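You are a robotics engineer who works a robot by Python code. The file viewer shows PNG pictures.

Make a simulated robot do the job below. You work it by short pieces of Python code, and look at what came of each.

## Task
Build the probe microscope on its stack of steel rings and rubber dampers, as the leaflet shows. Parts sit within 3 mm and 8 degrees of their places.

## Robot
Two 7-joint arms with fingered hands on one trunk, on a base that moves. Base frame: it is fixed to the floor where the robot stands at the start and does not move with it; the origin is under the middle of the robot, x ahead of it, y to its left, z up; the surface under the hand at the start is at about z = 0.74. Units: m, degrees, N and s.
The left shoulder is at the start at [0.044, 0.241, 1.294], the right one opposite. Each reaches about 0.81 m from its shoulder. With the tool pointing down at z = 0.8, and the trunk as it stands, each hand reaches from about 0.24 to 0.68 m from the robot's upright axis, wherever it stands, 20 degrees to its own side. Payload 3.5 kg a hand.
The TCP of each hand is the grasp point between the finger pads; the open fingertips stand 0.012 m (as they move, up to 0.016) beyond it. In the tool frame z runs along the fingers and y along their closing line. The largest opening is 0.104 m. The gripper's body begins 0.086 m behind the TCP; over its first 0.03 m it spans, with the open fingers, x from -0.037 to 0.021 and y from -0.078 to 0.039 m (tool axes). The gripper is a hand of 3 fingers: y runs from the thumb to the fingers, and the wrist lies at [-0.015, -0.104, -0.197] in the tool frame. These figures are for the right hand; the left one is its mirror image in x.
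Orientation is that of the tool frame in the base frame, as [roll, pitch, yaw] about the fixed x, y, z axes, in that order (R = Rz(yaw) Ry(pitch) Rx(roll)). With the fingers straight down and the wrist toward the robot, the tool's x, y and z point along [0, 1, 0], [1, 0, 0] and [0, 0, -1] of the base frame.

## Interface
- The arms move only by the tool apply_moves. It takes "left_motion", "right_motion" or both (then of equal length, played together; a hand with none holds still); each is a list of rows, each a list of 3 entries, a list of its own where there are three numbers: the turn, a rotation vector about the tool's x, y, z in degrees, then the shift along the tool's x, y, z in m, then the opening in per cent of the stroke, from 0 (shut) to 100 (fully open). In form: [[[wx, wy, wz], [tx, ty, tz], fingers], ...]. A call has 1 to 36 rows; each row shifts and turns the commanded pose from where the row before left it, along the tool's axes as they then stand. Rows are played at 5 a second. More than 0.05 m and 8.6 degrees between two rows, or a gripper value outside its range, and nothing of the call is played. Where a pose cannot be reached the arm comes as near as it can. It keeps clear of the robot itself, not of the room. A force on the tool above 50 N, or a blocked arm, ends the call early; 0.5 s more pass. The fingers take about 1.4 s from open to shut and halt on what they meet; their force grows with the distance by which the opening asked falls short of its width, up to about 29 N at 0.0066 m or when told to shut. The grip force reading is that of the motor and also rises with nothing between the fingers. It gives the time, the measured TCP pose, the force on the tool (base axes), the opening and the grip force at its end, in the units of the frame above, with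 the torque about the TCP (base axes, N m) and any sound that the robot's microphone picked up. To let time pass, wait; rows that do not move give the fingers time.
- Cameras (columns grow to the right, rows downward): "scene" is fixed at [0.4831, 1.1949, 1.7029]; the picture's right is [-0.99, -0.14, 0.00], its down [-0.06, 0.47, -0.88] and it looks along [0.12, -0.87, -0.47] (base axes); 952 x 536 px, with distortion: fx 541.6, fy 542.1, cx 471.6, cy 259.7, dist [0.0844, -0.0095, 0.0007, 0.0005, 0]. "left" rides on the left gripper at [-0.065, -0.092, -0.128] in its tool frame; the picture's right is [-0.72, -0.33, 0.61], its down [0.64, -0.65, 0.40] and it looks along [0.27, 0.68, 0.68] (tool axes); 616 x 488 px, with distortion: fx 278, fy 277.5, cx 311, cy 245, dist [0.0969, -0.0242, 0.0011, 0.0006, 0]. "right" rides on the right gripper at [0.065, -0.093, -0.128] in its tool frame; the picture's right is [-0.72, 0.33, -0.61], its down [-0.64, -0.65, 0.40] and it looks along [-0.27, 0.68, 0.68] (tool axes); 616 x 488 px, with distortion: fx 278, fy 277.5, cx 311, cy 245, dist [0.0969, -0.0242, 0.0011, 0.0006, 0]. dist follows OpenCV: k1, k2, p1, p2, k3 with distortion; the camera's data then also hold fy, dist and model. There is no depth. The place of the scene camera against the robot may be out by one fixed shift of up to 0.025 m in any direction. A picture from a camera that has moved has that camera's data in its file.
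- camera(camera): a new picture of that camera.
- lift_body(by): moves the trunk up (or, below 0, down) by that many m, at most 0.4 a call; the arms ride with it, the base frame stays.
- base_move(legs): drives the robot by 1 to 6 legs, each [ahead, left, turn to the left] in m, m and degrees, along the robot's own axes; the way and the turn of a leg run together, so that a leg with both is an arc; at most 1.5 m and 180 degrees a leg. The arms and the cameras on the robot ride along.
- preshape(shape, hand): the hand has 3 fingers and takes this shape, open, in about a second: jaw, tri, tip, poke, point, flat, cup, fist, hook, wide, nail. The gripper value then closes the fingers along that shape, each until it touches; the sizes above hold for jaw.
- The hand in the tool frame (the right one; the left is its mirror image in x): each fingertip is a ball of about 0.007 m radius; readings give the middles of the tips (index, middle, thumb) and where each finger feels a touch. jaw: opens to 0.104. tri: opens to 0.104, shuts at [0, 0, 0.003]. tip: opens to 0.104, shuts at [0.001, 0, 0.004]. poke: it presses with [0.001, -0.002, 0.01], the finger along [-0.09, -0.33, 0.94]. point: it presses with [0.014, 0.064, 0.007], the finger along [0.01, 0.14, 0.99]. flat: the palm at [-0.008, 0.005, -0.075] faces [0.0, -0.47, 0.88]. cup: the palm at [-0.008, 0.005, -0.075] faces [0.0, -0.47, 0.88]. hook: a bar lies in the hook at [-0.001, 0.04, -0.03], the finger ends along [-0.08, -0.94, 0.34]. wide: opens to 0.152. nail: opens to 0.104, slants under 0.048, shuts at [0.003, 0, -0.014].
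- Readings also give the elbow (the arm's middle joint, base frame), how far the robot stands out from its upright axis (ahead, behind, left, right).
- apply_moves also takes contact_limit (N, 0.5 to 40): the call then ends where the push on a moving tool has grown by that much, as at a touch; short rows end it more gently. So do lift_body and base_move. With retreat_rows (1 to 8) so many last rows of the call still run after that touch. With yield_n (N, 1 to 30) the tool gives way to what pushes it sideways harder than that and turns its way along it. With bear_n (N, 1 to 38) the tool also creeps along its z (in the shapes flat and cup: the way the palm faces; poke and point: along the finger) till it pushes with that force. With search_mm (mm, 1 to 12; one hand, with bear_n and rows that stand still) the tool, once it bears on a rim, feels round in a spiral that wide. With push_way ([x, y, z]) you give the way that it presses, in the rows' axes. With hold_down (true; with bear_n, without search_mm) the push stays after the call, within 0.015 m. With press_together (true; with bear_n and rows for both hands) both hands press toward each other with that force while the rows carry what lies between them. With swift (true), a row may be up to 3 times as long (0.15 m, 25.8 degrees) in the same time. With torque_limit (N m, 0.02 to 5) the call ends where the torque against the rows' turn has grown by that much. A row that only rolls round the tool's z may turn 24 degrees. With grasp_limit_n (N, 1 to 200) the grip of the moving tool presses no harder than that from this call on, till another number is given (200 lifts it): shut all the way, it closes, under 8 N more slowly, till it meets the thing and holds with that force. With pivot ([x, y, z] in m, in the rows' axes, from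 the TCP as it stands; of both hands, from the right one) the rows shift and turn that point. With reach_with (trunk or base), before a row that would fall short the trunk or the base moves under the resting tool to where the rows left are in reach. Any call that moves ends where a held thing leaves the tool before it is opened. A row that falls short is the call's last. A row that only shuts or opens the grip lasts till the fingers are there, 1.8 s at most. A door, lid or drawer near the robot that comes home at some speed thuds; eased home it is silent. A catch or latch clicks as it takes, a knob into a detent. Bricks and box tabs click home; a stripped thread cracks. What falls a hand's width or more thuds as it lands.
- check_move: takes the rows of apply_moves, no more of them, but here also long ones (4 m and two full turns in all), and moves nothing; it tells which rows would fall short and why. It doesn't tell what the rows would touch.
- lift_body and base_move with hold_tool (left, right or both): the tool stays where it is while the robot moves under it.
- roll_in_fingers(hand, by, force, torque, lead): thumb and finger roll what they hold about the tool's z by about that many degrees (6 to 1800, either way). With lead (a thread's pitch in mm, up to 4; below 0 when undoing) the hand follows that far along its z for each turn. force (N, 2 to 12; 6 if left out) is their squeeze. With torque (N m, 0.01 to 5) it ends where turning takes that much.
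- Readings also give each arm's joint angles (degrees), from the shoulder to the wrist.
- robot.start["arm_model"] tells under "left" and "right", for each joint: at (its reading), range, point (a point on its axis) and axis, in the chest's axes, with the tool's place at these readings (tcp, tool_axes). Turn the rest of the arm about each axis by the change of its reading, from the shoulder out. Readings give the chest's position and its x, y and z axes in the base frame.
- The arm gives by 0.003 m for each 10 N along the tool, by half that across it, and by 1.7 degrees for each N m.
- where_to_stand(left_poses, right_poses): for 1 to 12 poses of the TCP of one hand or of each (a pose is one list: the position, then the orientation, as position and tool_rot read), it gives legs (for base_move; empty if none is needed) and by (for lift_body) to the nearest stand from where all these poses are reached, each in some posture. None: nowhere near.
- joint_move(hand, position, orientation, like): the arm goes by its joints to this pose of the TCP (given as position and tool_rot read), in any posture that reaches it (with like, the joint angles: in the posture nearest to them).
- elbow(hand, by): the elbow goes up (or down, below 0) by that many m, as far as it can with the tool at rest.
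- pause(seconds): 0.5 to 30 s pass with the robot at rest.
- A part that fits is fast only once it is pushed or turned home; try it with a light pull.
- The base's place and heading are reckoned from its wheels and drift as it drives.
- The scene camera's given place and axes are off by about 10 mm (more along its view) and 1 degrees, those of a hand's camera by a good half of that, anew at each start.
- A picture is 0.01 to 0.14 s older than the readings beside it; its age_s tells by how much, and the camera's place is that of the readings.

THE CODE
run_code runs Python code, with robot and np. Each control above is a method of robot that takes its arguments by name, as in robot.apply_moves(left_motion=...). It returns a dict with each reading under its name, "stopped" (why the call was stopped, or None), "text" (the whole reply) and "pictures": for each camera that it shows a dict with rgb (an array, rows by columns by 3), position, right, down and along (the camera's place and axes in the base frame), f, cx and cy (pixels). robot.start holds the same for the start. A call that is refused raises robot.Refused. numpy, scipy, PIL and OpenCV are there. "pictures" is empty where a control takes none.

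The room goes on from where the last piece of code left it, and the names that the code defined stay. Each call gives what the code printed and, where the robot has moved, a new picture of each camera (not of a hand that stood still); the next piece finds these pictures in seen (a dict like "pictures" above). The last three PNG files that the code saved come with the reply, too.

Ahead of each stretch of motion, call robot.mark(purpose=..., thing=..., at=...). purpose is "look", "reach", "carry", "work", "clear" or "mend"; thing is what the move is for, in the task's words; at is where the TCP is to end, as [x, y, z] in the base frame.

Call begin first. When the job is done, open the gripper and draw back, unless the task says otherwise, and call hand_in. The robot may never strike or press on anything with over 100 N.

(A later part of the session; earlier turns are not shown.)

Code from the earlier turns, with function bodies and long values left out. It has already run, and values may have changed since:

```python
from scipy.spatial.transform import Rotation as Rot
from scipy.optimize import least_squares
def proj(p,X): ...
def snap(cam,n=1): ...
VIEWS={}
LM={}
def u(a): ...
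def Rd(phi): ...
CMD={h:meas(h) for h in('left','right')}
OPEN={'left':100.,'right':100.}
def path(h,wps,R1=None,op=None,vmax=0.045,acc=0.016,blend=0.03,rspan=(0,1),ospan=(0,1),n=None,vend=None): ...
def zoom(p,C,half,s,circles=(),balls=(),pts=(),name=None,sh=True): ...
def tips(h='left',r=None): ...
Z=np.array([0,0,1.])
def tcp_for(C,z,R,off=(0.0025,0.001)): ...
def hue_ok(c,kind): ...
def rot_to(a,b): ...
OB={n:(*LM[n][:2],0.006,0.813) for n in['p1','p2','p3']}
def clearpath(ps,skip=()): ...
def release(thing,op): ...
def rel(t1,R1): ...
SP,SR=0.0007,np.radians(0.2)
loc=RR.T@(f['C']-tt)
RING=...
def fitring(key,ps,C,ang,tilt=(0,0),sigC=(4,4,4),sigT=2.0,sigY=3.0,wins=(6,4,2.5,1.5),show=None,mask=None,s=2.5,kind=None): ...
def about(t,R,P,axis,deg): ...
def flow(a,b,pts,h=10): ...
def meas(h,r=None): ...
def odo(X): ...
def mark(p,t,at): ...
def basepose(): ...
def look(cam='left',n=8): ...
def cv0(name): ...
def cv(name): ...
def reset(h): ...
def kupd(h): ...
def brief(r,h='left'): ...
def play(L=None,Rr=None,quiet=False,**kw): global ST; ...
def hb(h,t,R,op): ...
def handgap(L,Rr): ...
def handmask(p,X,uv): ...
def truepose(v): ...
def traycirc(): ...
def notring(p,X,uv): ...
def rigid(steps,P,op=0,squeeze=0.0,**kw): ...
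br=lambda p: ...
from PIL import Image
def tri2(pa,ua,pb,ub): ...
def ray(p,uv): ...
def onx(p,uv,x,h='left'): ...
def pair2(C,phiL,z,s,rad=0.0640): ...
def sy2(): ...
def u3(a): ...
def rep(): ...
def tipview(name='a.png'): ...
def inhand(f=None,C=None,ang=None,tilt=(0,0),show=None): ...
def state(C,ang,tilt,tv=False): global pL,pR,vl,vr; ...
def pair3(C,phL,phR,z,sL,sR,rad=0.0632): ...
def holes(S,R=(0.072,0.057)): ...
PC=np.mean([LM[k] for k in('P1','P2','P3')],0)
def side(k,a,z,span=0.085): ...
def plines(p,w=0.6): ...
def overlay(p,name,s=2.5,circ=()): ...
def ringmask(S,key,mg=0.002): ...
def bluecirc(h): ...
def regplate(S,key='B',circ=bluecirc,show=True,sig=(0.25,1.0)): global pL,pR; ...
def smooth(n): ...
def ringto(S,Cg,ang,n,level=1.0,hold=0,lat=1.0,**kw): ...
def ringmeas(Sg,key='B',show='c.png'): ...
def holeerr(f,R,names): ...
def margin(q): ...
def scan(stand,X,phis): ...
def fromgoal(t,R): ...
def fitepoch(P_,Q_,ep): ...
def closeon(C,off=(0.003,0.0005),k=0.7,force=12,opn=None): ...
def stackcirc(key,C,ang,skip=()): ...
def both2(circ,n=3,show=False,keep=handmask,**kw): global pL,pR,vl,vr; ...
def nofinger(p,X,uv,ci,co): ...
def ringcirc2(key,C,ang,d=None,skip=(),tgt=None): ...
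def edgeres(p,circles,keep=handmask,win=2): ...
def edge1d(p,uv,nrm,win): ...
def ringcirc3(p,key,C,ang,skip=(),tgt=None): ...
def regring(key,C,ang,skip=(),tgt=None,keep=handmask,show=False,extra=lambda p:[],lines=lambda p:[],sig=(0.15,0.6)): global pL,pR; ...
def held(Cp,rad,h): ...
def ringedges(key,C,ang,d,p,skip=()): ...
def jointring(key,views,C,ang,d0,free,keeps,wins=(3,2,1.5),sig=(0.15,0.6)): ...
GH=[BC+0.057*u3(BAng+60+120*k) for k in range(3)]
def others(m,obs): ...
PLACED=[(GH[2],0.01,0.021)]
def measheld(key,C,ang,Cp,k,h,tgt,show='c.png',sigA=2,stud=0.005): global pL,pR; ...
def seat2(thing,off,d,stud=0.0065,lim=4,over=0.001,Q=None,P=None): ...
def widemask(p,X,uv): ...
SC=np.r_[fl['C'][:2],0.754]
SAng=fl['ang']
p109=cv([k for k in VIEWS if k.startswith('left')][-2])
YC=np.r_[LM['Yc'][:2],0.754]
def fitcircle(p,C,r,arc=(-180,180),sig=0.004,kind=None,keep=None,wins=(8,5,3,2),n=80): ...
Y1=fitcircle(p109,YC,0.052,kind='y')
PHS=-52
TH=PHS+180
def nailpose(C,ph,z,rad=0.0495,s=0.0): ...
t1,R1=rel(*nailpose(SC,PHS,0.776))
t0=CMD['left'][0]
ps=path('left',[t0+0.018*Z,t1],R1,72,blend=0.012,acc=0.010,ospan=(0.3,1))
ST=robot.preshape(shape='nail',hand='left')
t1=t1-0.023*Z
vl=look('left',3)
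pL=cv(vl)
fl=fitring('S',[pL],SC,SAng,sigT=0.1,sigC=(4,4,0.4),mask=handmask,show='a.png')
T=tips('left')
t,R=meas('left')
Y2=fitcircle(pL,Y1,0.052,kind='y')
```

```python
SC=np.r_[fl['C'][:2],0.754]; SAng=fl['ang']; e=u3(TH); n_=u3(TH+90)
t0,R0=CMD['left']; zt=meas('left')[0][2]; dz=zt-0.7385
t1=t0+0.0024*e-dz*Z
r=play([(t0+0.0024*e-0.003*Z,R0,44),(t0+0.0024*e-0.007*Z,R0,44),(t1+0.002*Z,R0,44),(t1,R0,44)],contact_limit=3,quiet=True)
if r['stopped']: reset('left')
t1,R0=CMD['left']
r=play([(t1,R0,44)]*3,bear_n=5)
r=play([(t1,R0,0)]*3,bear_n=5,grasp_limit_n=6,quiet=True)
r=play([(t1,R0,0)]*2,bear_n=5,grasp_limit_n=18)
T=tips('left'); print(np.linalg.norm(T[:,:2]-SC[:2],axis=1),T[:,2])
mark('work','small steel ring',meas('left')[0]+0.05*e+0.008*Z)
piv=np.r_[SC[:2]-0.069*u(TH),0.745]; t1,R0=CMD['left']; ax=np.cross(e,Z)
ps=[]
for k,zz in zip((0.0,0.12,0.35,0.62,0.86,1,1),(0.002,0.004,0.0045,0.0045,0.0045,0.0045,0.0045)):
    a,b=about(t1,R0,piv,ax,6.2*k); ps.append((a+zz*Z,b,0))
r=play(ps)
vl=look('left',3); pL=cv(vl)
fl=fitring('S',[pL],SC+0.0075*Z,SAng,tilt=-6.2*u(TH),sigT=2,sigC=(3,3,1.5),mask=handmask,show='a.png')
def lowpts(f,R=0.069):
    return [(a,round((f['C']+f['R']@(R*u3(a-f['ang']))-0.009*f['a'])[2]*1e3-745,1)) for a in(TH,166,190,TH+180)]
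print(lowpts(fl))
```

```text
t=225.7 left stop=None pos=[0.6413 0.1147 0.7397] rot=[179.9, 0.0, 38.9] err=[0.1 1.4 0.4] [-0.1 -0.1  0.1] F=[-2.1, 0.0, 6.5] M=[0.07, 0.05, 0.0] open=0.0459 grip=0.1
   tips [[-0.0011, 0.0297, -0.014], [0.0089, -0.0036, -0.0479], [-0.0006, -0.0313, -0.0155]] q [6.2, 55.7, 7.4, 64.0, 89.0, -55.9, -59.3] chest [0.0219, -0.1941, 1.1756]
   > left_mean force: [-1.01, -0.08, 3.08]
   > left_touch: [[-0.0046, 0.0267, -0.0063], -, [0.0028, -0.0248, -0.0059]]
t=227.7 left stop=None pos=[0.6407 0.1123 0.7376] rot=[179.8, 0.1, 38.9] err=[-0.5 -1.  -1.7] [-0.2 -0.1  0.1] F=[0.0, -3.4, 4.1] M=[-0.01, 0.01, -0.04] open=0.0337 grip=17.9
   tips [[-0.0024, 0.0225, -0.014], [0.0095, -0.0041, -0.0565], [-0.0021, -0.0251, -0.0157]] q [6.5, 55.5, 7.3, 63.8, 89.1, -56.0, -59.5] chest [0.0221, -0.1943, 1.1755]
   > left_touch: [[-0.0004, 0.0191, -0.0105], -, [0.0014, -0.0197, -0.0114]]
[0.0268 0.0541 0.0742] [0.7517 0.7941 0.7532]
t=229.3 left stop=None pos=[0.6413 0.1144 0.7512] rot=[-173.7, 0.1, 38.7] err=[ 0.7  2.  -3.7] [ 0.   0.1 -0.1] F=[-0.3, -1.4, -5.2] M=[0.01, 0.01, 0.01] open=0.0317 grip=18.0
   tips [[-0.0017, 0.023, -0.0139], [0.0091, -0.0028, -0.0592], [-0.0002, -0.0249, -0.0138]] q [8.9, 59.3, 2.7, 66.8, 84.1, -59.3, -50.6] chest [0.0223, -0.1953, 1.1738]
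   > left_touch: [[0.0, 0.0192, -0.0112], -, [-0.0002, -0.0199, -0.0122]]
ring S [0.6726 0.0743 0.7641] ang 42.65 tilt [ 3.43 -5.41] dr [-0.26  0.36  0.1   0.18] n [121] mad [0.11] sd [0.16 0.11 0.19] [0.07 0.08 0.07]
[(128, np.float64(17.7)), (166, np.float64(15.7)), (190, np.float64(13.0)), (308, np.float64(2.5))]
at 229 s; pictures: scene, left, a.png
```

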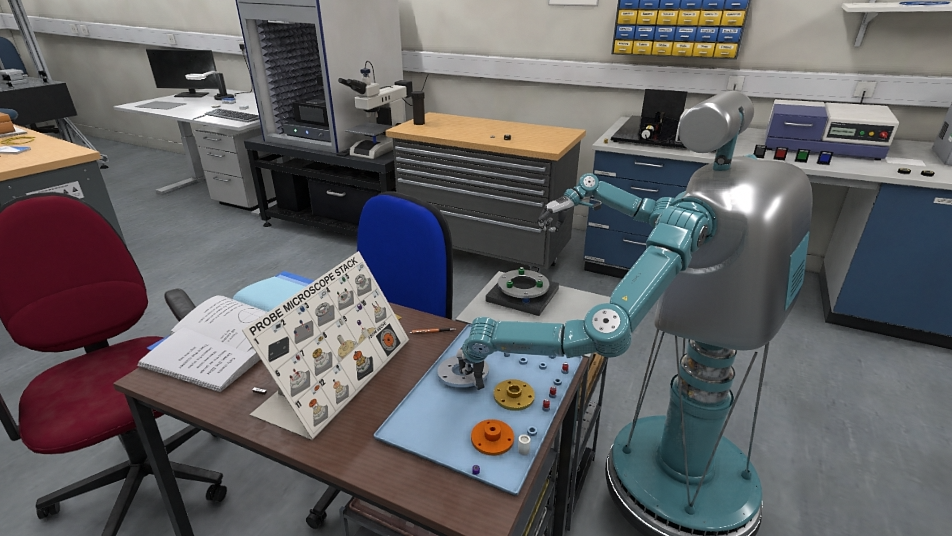

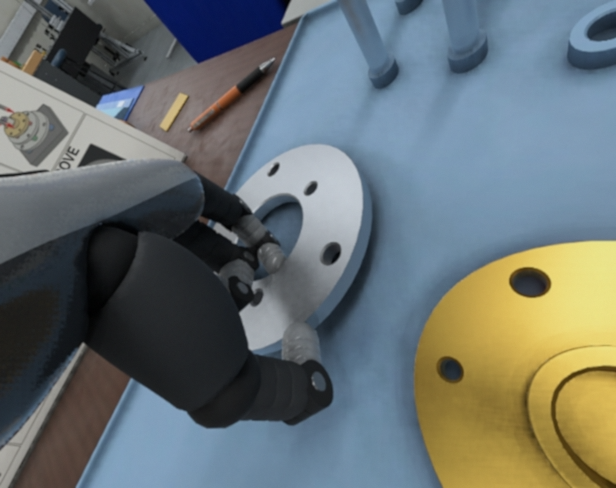

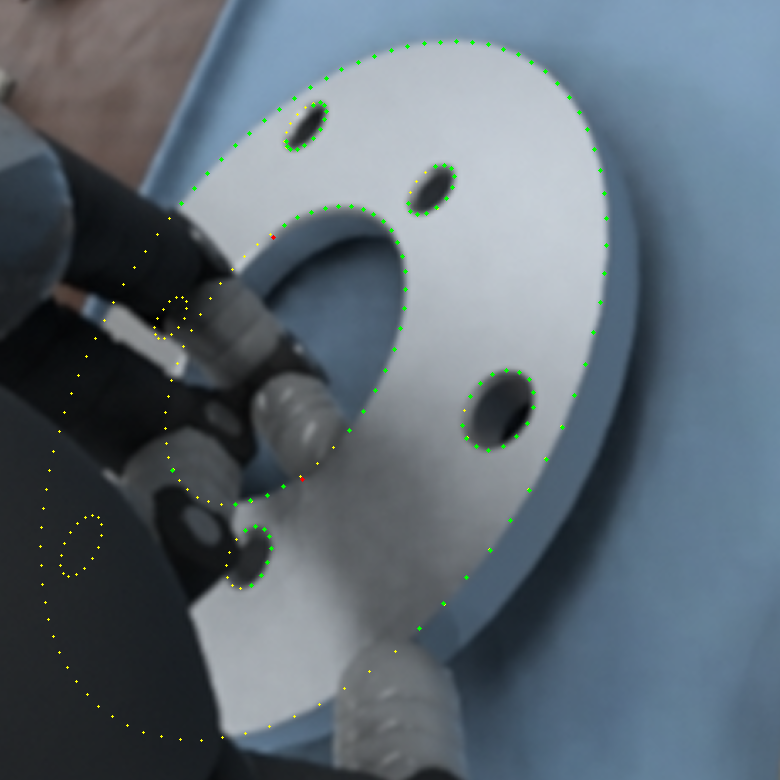

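```python
v=(Y2-SC)[:2]; al=v@u(TH); lat=abs(np.cross(u(TH),v)); D=al-np.sqrt(0.1145**2-lat**2)+0.0014; print(D,lat)
t1,R1=CMD['left']
ps=path('left',[t1+D*e+0.001*Z],R1,0,vmax=0.009,acc=0.004); print(len(ps)); r=play(ps,contact_limit=9) if False else play(ps)
vl=look('left',2); pL=cv(vl)
fl=fitring('S',[pL],fl['C']+D*e,SAng,tilt=fl['tilt'],sigT=2,sigC=(3,3,1.5),mask=handmask,show='a.png'); print(lowpts(fl))
Y3=fitcircle(pL,Y2,0.052,kind='y'); print(np.linalg.norm((fl['C']-0.009*fl['a']-Y3)[:2]))
```

```text
0.052189452737771924 0.07185903105785331
8
t=231.2 left stop=None pos=[0.6109 0.1541 0.7539] rot=[-173.7, 0.0, 38.8] err=[ 1.7 -1.4  1.7] [0.1 0.  0. ] F=[0.5, -1.2, -5.3] M=[0.06, 0.05, 0.02] open=0.0316 grip=18.1
   tips [[-0.0017, 0.023, -0.0139], [0.0091, -0.0028, -0.0592], [-0.0008, -0.0247, -0.015]] q [-6.5, 60.9, 14.3, 71.0, 89.2, -58.4, -54.3] chest [0.0223, -0.1952, 1.1738]
   > left_touch: [[-0.0007, 0.0192, -0.0122], -, [0.0012, -0.0195, -0.0104]]
ring S [0.6401 0.1155 0.7636] ang 42.6 tilt [ 4.   -5.97] dr [-0.26  0.24  0.08  0.11] n [117] mad [0.1] sd [0.17 0.12 0.2 ] [0.08 0.07 0.06]
[(128, np.float64(18.2)), (166, np.float64(16.0)), (190, np.float64(13.1)), (308, np.float64(1.1))]
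circle [-0.08  0.75] n 51 mad 0.71
0.11341542175407174
at 231 s; pictures: scene, left, a.png
```

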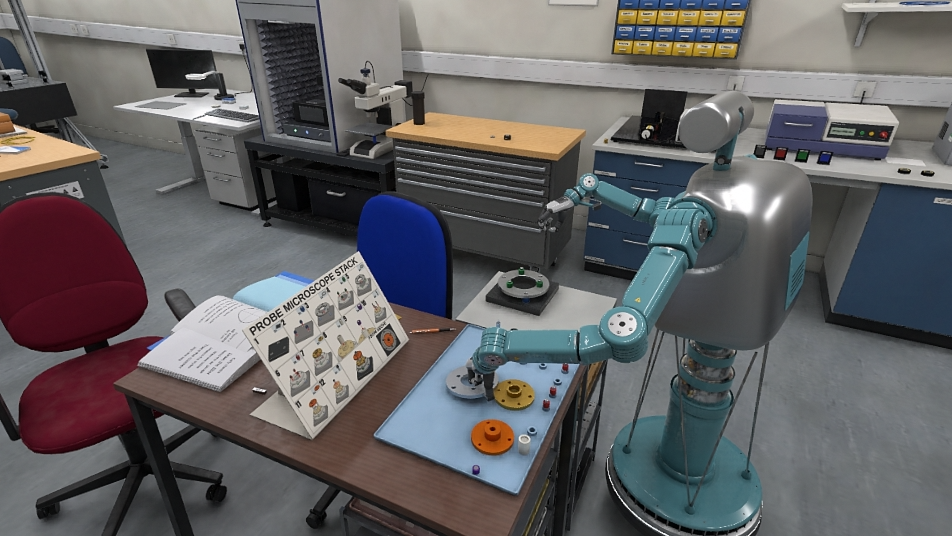

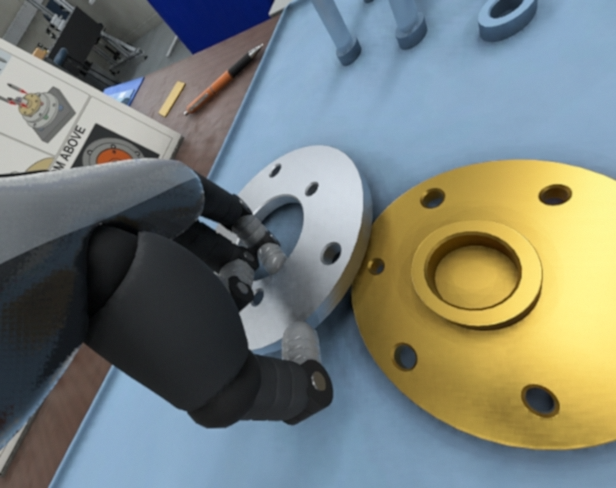

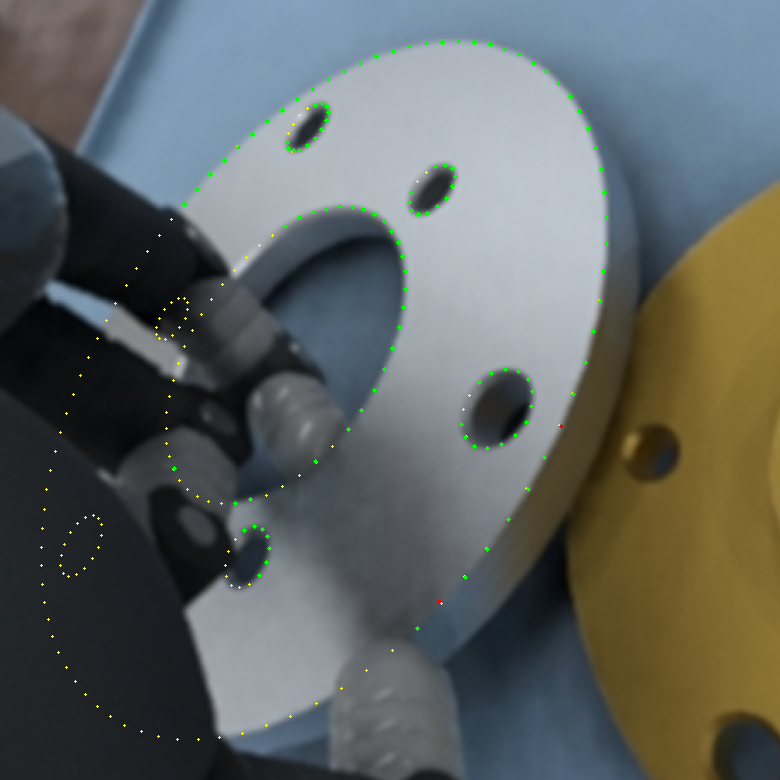

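```python
VB=vl
t1,R1=CMD['left']; piv=np.r_[fl['C'][:2]-0.070*u(TH),0.745]
ps=[]
for k,zz in zip((0.15,0.45,0.78,1,1),(0,0,0,0.001,0.0025)):
    a,b=about(t1,R1,piv,ax,-3.4*k); ps.append((a-zz*Z,b,0))
r=play(ps+[ps[-1]])
vl=look('left',2); pL=cv(vl)
fl=fitring('S',[pL],fl['C']-0.004*Z,SAng,tilt=-4.07*u(166),sigT=1.5,sigC=(3,3,1.5),mask=handmask,show='a.png'); print(lowpts(fl))
```

```text
t=232.5 left stop=None pos=[0.6099 0.1568 0.7469] rot=[-177.1, 0.2, 38.7] err=[0.3 1.7 3.4] [-0.   0.2 -0.1] F=[0.0, -0.2, -0.5] M=[-0.01, 0.01, 0.0] open=0.0318 grip=17.9
   tips [[-0.0017, 0.023, -0.0139], [0.0091, -0.0028, -0.0592], [-0.0008, -0.0247, -0.015]] q [-6.6, 58.5, 16.5, 68.7, 91.6, -57.8, -59.6] chest [0.0209, -0.1949, 1.1751]
   > left_touch: [[-0.0004, 0.0196, -0.0113], -, [0.0005, -0.0192, -0.0113]]
ring S [0.6409 0.1169 0.7607] ang 42.68 tilt [ 4.19 -0.92] dr [-0.34  0.25  0.04  0.14] n [116] mad [0.1] sd [0.15 0.1  0.14] [0.07 0.06 0.07]
[(128, np.float64(10.6)), (166, np.float64(11.8)), (190, np.float64(11.4)), (308, np.float64(2.7))]
at 233 s; pictures: scene, left, a.png
```

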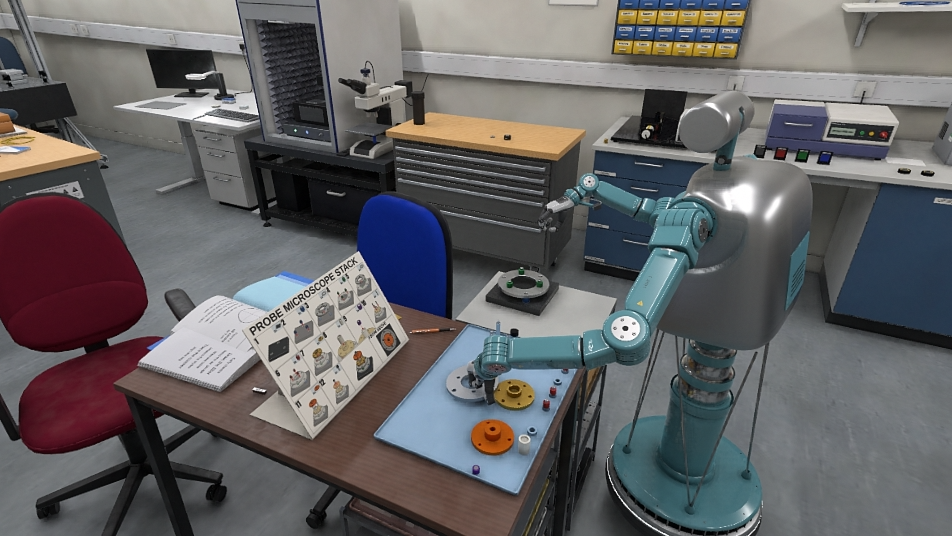

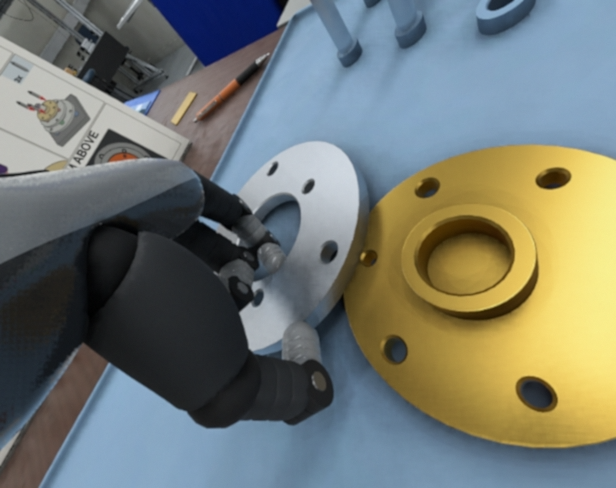

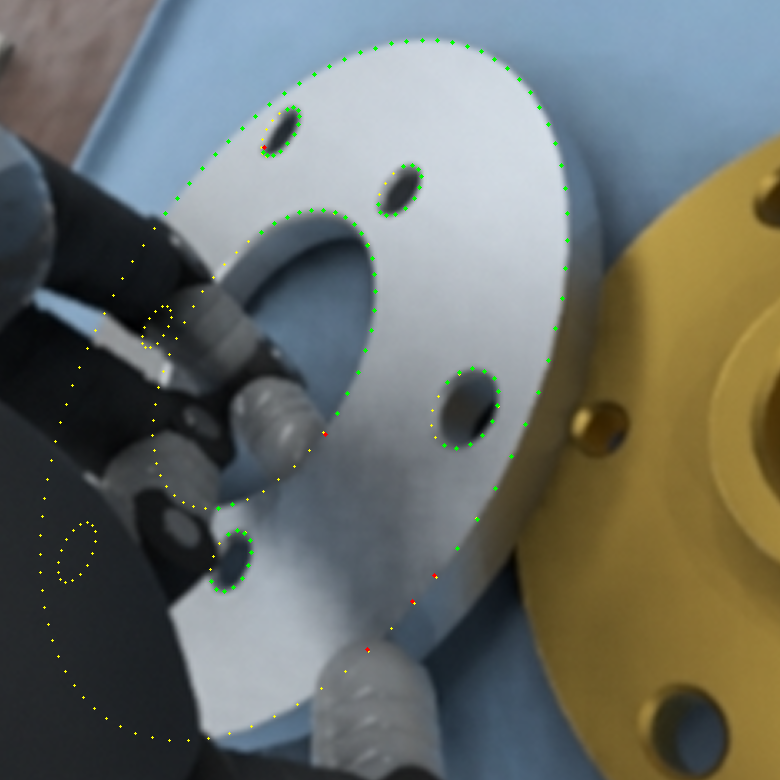

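```python
SP=dict(C=np.r_[fl['C'][:2],0.7593],a=fl['a'],ang=fl['ang'],tilt=fl['tilt'])
def jawpose(S,ph,loc=(0.0037,0.0482,-0.0027)):
    R=rot_to(Z,S['a'])@Rd(ph); return S['C']-R@np.array(loc),R
tj,Rj=jawpose(SP,PHS); print(tj,meas('left')[0])
mark('reach','small steel ring',tj)
t0,R0=CMD['left']; t1,R1=rel(tj+0.022*Z,Rj)
r=play([(t0,R0,44)]+path('left',[t0+0.02*Z,t1],R1,44,blend=0.01,acc=0.010,rspan=(0.3,1),ospan=(-1,-0.5))[0:],quiet=True) if False else None
r=play([(t0,R0,44)],quiet=True)
r=play(path('left',[t0+0.02*Z,t1],R1,44,blend=0.01,acc=0.010,rspan=(0.3,1)),quiet=True)
ST=robot.preshape(shape='jaw',hand='left'); OPEN['left']=100
r=play([(t1,R1,75),(t1-0.001*Z,R1,50),(t1-0.003*Z,R1,48),(t1-0.004*Z,R1,48),(t1-0.004*Z,R1,48)])
vl=look('left',3); pL=cv(vl)
fl=fitring('S',[pL],SP['C'],SAng,tilt=SP['tilt'],sigT=1.0,sigC=(3,3,1.0),mask=handmask,show='a.png'); print(lowpts(fl))
t,R=meas('left'); print(R.T@(fl['C']-t)*1e3,np.degrees(R.T@fl['a'])[:2]); T=tips('left'); loc=(T-fl['C'])@fl['R']; print(np.hypot(loc[:,0],loc[:,1]),loc[:,2])
```

```text
[0.6083 0.1526 0.7596] [0.6099 0.1568 0.7469]
Traceback (most recent call last):
  File "code130", line 8, in <module>
    r=play([(t0,R0,44)],quiet=True)
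  File "code61", line 31, in play
    PKS[h]=P_; kupd(h)
               ~~~~^^^
  File "code61", line 6, in kupd
    K=P_@np.linalg.inv(P_+np.diag([SP]*3+[SR]*3)**2); d=K@y; PKS[h]=(np.eye(6)-K)@P_
                          ~~~~~~~~~~~~~~~~~~~~~~^^~
TypeError: unsupported operand type(s) for ** or pow(): 'dict' and 'int'
at 235 s; pictures: scene, left
```

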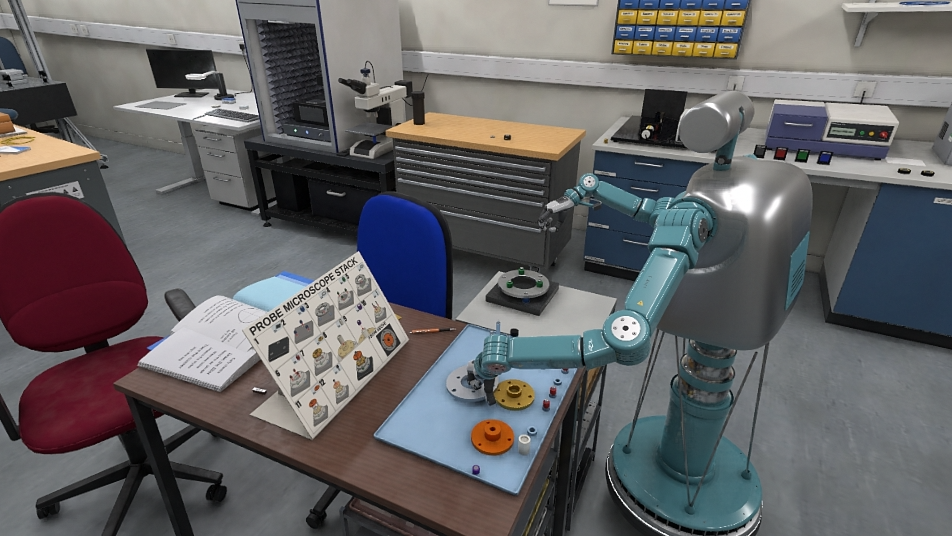

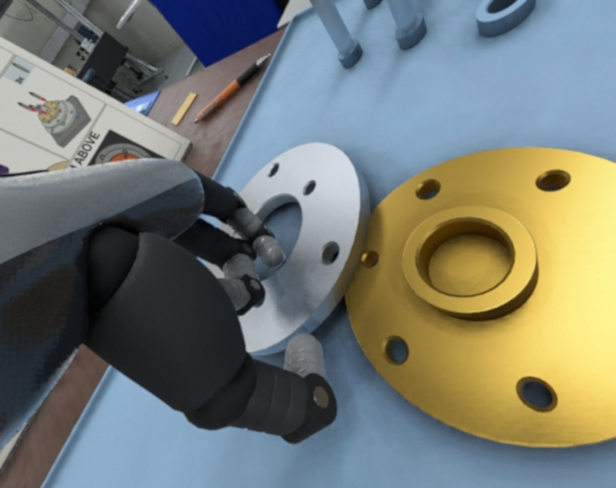

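```python
SPR=SP; SP=0.0008; print(SR); kupd('left')
tj,Rj=jawpose(SPR,PHS)
t0,R0=CMD['left']; t1,R1=tj+0.022*Z,Rj
r=play(path('left',[t0+0.02*Z,t1],R1,44,blend=0.01,acc=0.010,rspan=(0.3,1)),quiet=True)
ST=robot.preshape(shape='jaw',hand='left'); OPEN['left']=100
r=play([(t1,R1,75),(t1-0.001*Z,R1,50),(t1-0.003*Z,R1,48),(t1-0.004*Z,R1,48),(t1-0.004*Z,R1,48)])
vl=look('left',3); pL=cv(vl)
fl=fitring('S',[pL],SPR['C'],SAng,tilt=SPR['tilt'],sigT=1.0,sigC=(3,3,1.0),mask=handmask,show='a.png'); print(lowpts(fl))
t,R=meas('left'); print(R.T@(fl['C']-t)*1e3,np.degrees(R.T@fl['a'])[:2]); T=tips('left'); loc=(T-fl['C'])@fl['R']; print(np.hypot(loc[:,0],loc[:,1]),loc[:,2])
```

```text
0.003490658503988659
t=239.2 left stop=None pos=[0.6083 0.1517 0.7754] rot=[-176.4, 2.7, 38.7] err=[ 0.1 -0.9 -2.2] [ 0.3  0.2 -0. ] F=[0.1, -0.6, 0.0] M=[0.02, -0.02, -0.03] open=0.0446 grip=0.2
   tips [[-0.0063, 0.0288, 0.0038], [0.0114, 0.0299, 0.0041], [-0.0011, -0.0275, 0.003]] q [-8.6, 61.3, 19.1, 71.7, 93.1, -61.6, -55.2] chest [0.0211, -0.1949, 1.1751]
ring S [0.6411 0.1169 0.76  ] ang 42.71 tilt [ 4.25 -0.93] dr [-0.17  0.28  0.03  0.18] n [141] mad [0.1] sd [0.14 0.08 0.17] [0.09 0.07 0.07]
[(128, np.float64(10.1)), (166, np.float64(11.3)), (190, np.float64(10.9)), (308, np.float64(2.0))]
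[ 5.0553 48.5194 12.1164] [ 0.0742 -0.2534]
[0.0227 0.0196 0.0762] [0.0084 0.0081 0.0094]
at 239 s; pictures: scene, left, a.png
```

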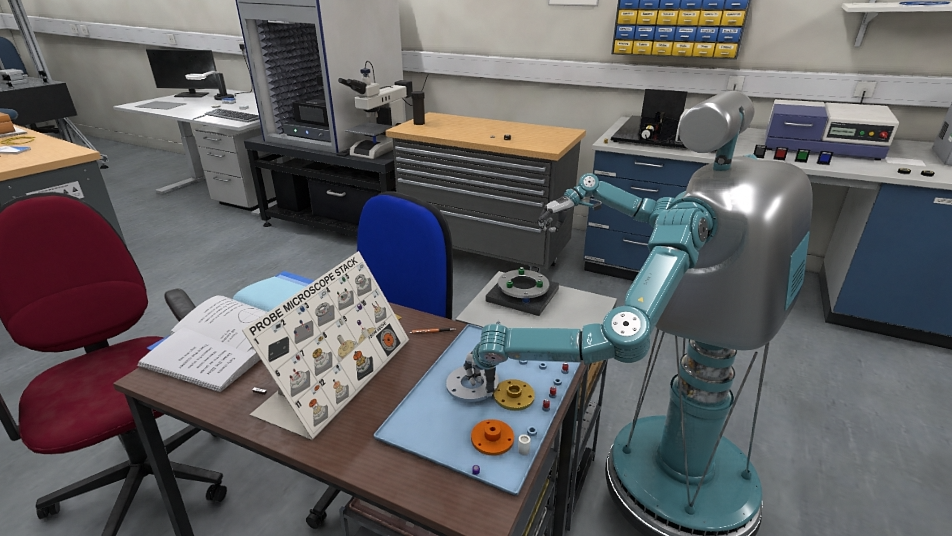

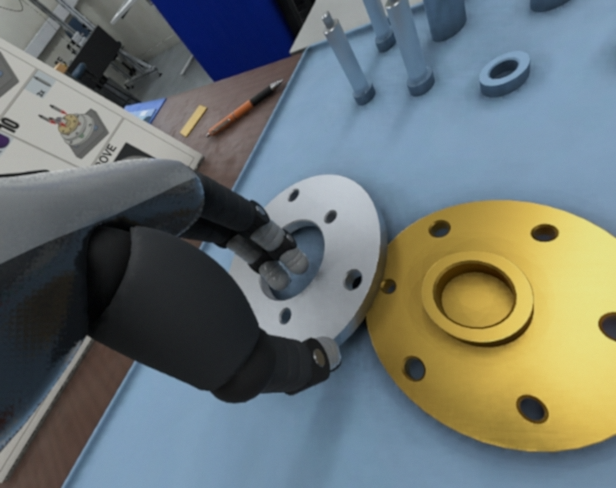

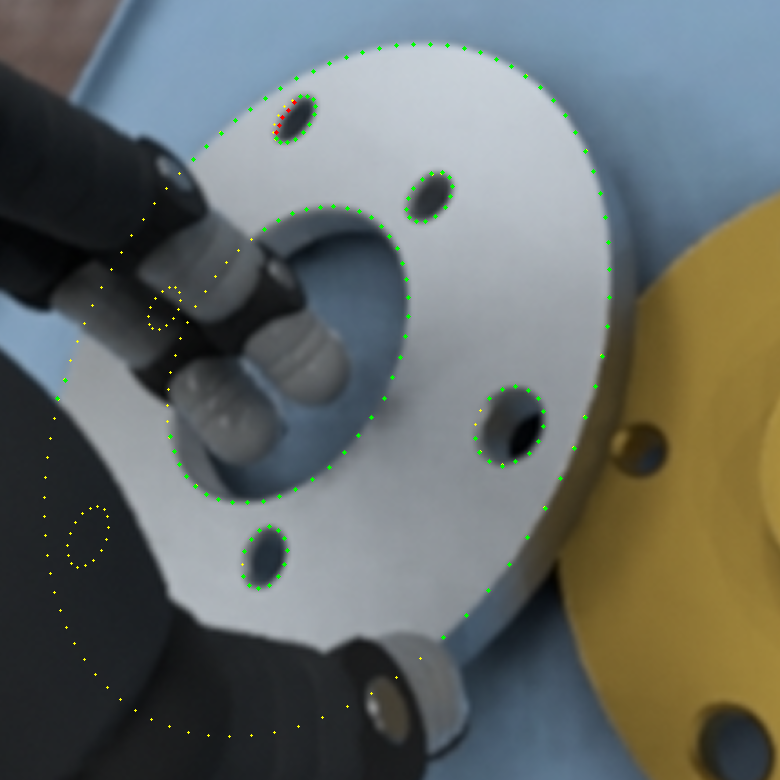

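```python
t0,R0=CMD['left']; d=R0@np.array([0.0015,0.0003,0.0152]); lat=R0@np.array([0.0015,0.0003,0])
r=play([(t0+lat,R0,54)]+[(t0+lat+(d-lat)*k,R0,54) for k in(0.25,0.6,0.88,1)],contact_limit=3)
assert not r['stopped']
t1,R1=CMD['left']
r=play([(t1,R1,0)]*3,grasp_limit_n=27)
vl=look('left',3); pL=cv(vl)
def ringinhand(key,S,show='a.png',sigT=1.5):
    f=fitring(key,[pL],S['C'],S['ang'],tilt=S['tilt'],sigT=sigT,sigC=(3,3,1.5),mask=handmask,show=show)
    t,R=meas('left'); T=tips('left'); loc=(T-f['C'])@f['R']; print('   in tool',(R.T@(f['C']-t)*1e3).round(2),np.degrees(R.T@f['a'])[:2].round(2),'tips r',(np.hypot(loc[:,0],loc[:,1])*1e3).round(1),'h',(loc[:,2]*1e3+9).round(1)); return f
fl=ringinhand('S',fl)
```

```text
t=240.7 left stop=None pos=[0.6063 0.1529 0.7591] rot=[-176.4, 2.7, 38.7] err=[-2.2 -0.4 -2.6] [ 0.2  0.1 -0. ] F=[0.5, 0.4, -0.5] M=[-0.01, -0.01, 0.0] open=0.0552 grip=0.0
   tips [[-0.0063, 0.0345, 0.0045], [0.0109, 0.0349, 0.0044], [-0.0004, -0.0346, 0.003]] q [-6.3, 59.9, 16.9, 69.0, 92.7, -60.9, -57.5] chest [0.0211, -0.1949, 1.1751]
t=242.3 left stop=None pos=[0.6059 0.1527 0.759 ] rot=[-176.4, 2.7, 38.6] err=[-2.1 -0.5 -2.1] [ 0.2  0.1 -0.1] F=[-0.1, -0.3, -0.2] M=[-0.01, 0.03, -0.07] open=0.0317 grip=26.8
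   tips [[-0.0052, 0.0228, 0.0033], [0.0114, 0.0243, 0.004], [-0.0005, -0.0242, 0.0027]] q [-6.3, 59.8, 16.9, 69.0, 92.7, -61.0, -57.7] chest [0.0211, -0.195, 1.1751]
   > left_mean force: [0.01, -0.21, -0.12]
   > left_touch: [[-0.0052, 0.0193, 0.004], [0.0131, 0.0208, 0.0044], [0.0001, -0.0198, 0.0035]]
ring S [0.6406 0.1171 0.7595] ang 42.55 tilt [ 4.12 -1.  ] dr [-0.23  0.31  0.07  0.16] n [128] mad [0.11] sd [0.17 0.1  0.17] [0.09 0.06 0.06]
   in tool [ 5.35 49.28 -3.9 ] [-0.07 -0.28] tips r [28.5 25.7 73.7] h [1.9 1.2 2.8]
at 242 s; pictures: scene, left, a.png
```

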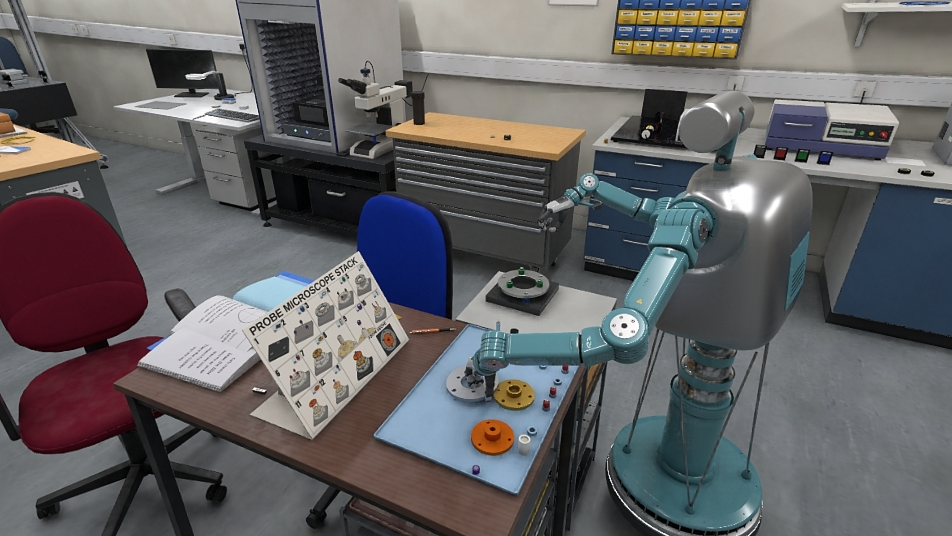

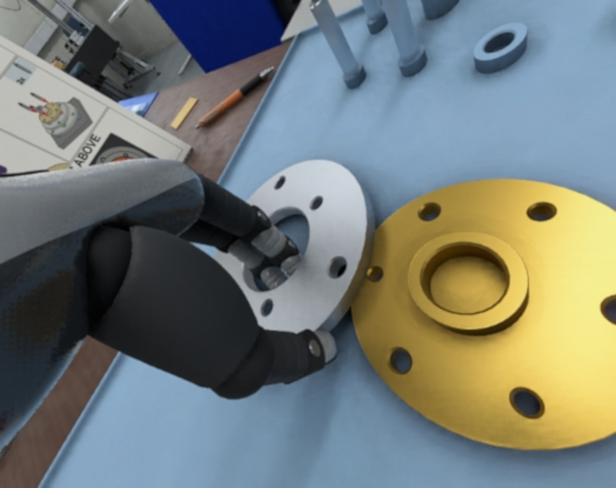

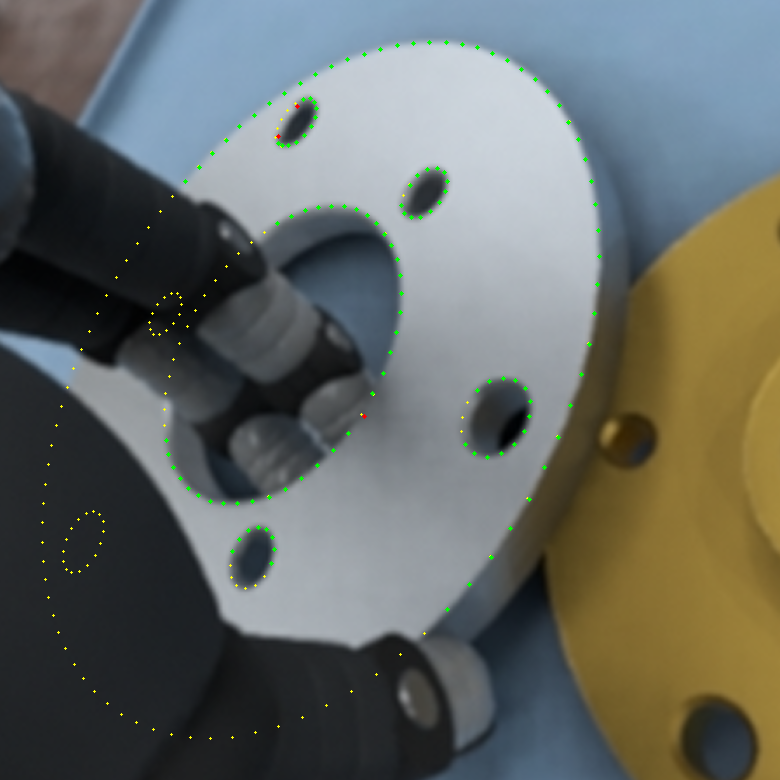

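```python
mark('carry','small steel ring',np.r_[PC[:2]+0.048*u(126),0.812])
t1,R1=CMD['left']; P=meas('left')[0]; w=Rot.from_matrix(rot_to(fl['a'],Z)).as_rotvec()
ps=[]
for k,zz in zip((0.05,0.2,0.45,0.7,0.9,1,1,1),(0.001,0.0025,0.0045,0.007,0.009,0.010,0.010,0.010)):
    Q=Rot.from_rotvec(w*k).as_matrix(); ps.append((t1+zz*Z,Q@R1,0))
r=play(ps)
vl=look('left',3); pL=cv(vl); t,R=meas('left')
S=dict(C=t+R@[0.0053,0.0493,-0.0035],ang=SAng,tilt=np.array([1.,-1.]))
fl=ringinhand('S',S,sigT=4); print(lowpts(fl)); A3=snap('left',3)
```

```text
t=244.2 left stop=None pos=[0.6079 0.1525 0.7658] rot=[-179.3, 0.1, 38.6] err=[ 0.3 -0.6 -4.9] [ 0.5  0.4 -0. ] F=[-0.5, -0.1, -8.6] M=[0.27, 0.25, 0.0] open=0.0308 grip=27.1
   tips [[-0.0041, 0.0244, 0.0045], [0.0104, 0.0252, 0.0037], [-0.0005, -0.0242, 0.0027]] q [-11.8, 58.4, 22.5, 73.6, 92.6, -58.3, -58.2] chest [0.0226, -0.1949, 1.1753]
   > left_mean force: [-0.02, 0.09, -8.1]
   > left_touch: [[-0.0044, 0.0198, 0.0035], [0.0131, 0.0214, 0.0046], [-0.0003, -0.0194, 0.0024]]
ring S [0.6416 0.1167 0.7637] ang 43.68 tilt [ 6.29 -3.13] dr [-0.28  0.27  0.05  0.09] n [122] mad [0.1] sd [0.2  0.12 0.19] [0.09 0.06 0.07]
   in tool [ 4.48 49.    1.48] [2.91 5.59] tips r [25.6 24.3 72.9] h [3.2 4.8 0.4]
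[(128, np.float64(17.4)), (166, np.float64(18.0)), (190, np.float64(16.5)), (308, np.float64(2.2))]
at 244 s; pictures: scene, left, a.png
```

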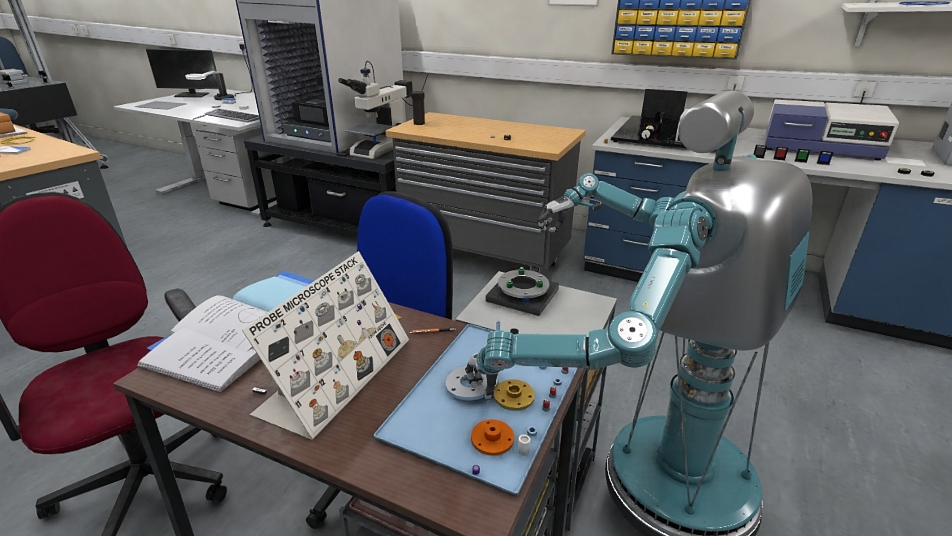

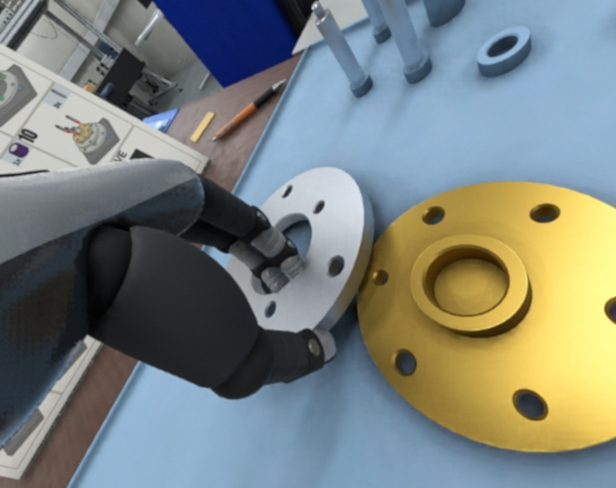

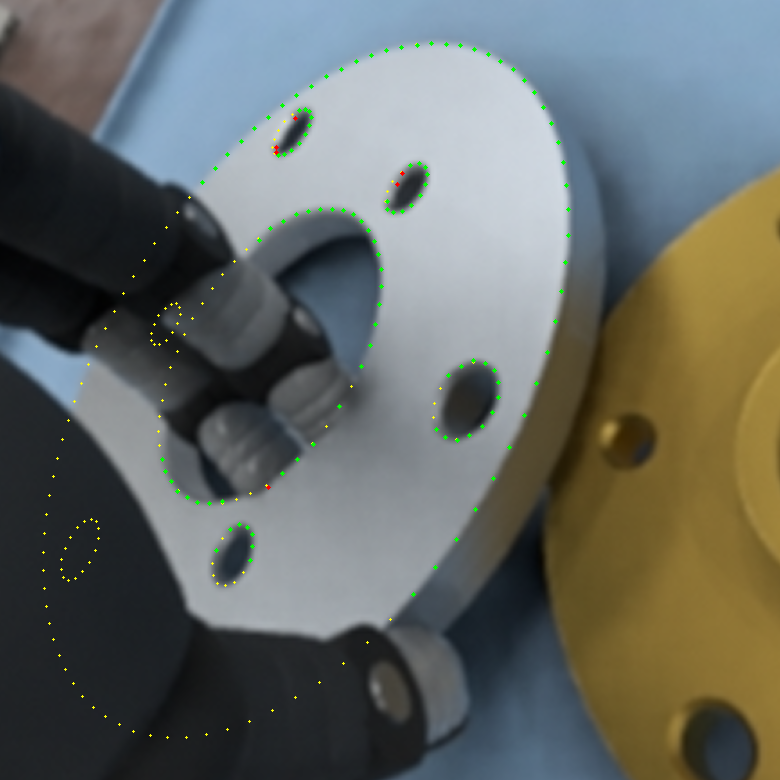

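```python
t1,R1=CMD['left']; w=Rot.from_matrix(rot_to(fl['a'],Z)).as_rotvec()*0.5
ps=[(t1,Rot.from_rotvec(w*k).as_matrix()@R1,0) for k in(0,0.15,0.45,0.8,1,1,1)]
r=play(ps,grasp_limit_n=200)
vl=look('left',2); pL=cv(vl); t,R=meas('left')
S=dict(C=t+R@[0.0045,0.049,0.0015],ang=43.7,tilt=fl['tilt']*0.6)
fl=ringinhand('S',S,sigT=4); print(lowpts(fl)); A3=snap('left',3)
ST=robot.pause(seconds=2); brief(ST,'left')
vl=look('left',2); pL=cv(vl); f2=ringinhand('S',fl,sigT=4); print(lowpts(f2)); A4=snap('left',3)
H=[f2['C']+f2['R']@(r_*u3(a)) for r_,a in((0.057,120),(0.057,240),(0.041,180),(0.041,60))]
print(flow(A3,A4,proj(pL,np.array(H)),9).round(2))
```

```text
t=245.7 left stop=None pos=[0.6086 0.1548 0.7662] rot=[177.6, -1.4, 38.9] err=[0.6 2.3 0.4] [0.5 0.4 0.3] F=[0.1, 1.1, -9.3] M=[0.34, 0.28, 0.03] open=0.0304 grip=28.9
   tips [[-0.0051, 0.0231, 0.0037], [0.0104, 0.0252, 0.0037], [-0.0005, -0.0242, 0.0027]] q [-13.6, 56.1, 25.6, 74.4, 93.4, -56.8, -61.3] chest [0.0227, -0.1949, 1.1753]
   > left_mean force: [-0.01, 0.21, -9.14]
   > left_touch: [[-0.0082, 0.0204, 0.0032], [0.0126, 0.0205, 0.0035], [0.0002, -0.0197, 0.0034]]
ring S [0.6397 0.1167 0.7651] ang 42.43 tilt [ 6.03 -1.04] dr [-0.25  0.32  0.07  0.15] n [115] mad [0.08] sd [0.2  0.14 0.18] [0.08 0.06 0.08]
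   in tool [ 0.81 49.18  3.16] [5.45 6.91] tips r [26.4 25.7 72.9] h [4.8 6.5 0.5]
[(128, np.float64(16.6)), (166, np.float64(18.5)), (190, np.float64(18.1)), (308, np.float64(5.7))]
t=247.7 left stop=None pos=[0.6086 0.1547 0.7663] rot=[177.6, -1.4, 38.9] err=[0.4 1.5 0.2] [0.5 0.4 0.2] F=[0.6, -0.1, -8.5] M=[0.36, 0.26, -0.01] open=0.0308 grip=29.3
   tips [[-0.006, 0.0243, 0.0035], [0.0104, 0.0252, 0.0037], [-0.001, -0.0249, 0.0022]] q [-13.6, 56.1, 25.6, 74.4, 93.4, -56.9, -61.3] chest [0.0227, -0.1949, 1.1753]
   > left_mean force: [0.14, 0.04, -8.99]
   > left_touch: [[-0.0081, 0.0201, 0.0042], [0.0126, 0.0213, 0.0035], [-0.001, -0.0195, 0.0033]]
ring S [0.6401 0.1169 0.7647] ang 43.94 tilt [ 7.06 -0.9 ] dr [-0.27  0.3   0.02  0.11] n [118] mad [0.08] sd [0.2  0.12 0.17] [0.08 0.06 0.07]
   in tool [ 1.33 49.09  3.68] [6.34 7.41] tips r [25.6 25.5 73.6] h [5.2 6.9 0.6]
[(128, np.float64(16.8)), (166, np.float64(19.2)), (190, np.float64(18.9)), (308, np.float64(4.7))]
[[-0.35 -2.39  0.99]
 [-1.22  1.74  1.  ]
 [-1.36 -0.23  1.  ]
 [ 0.85  0.33  1.  ]]
at 248 s; pictures: scene, left, a.png
```

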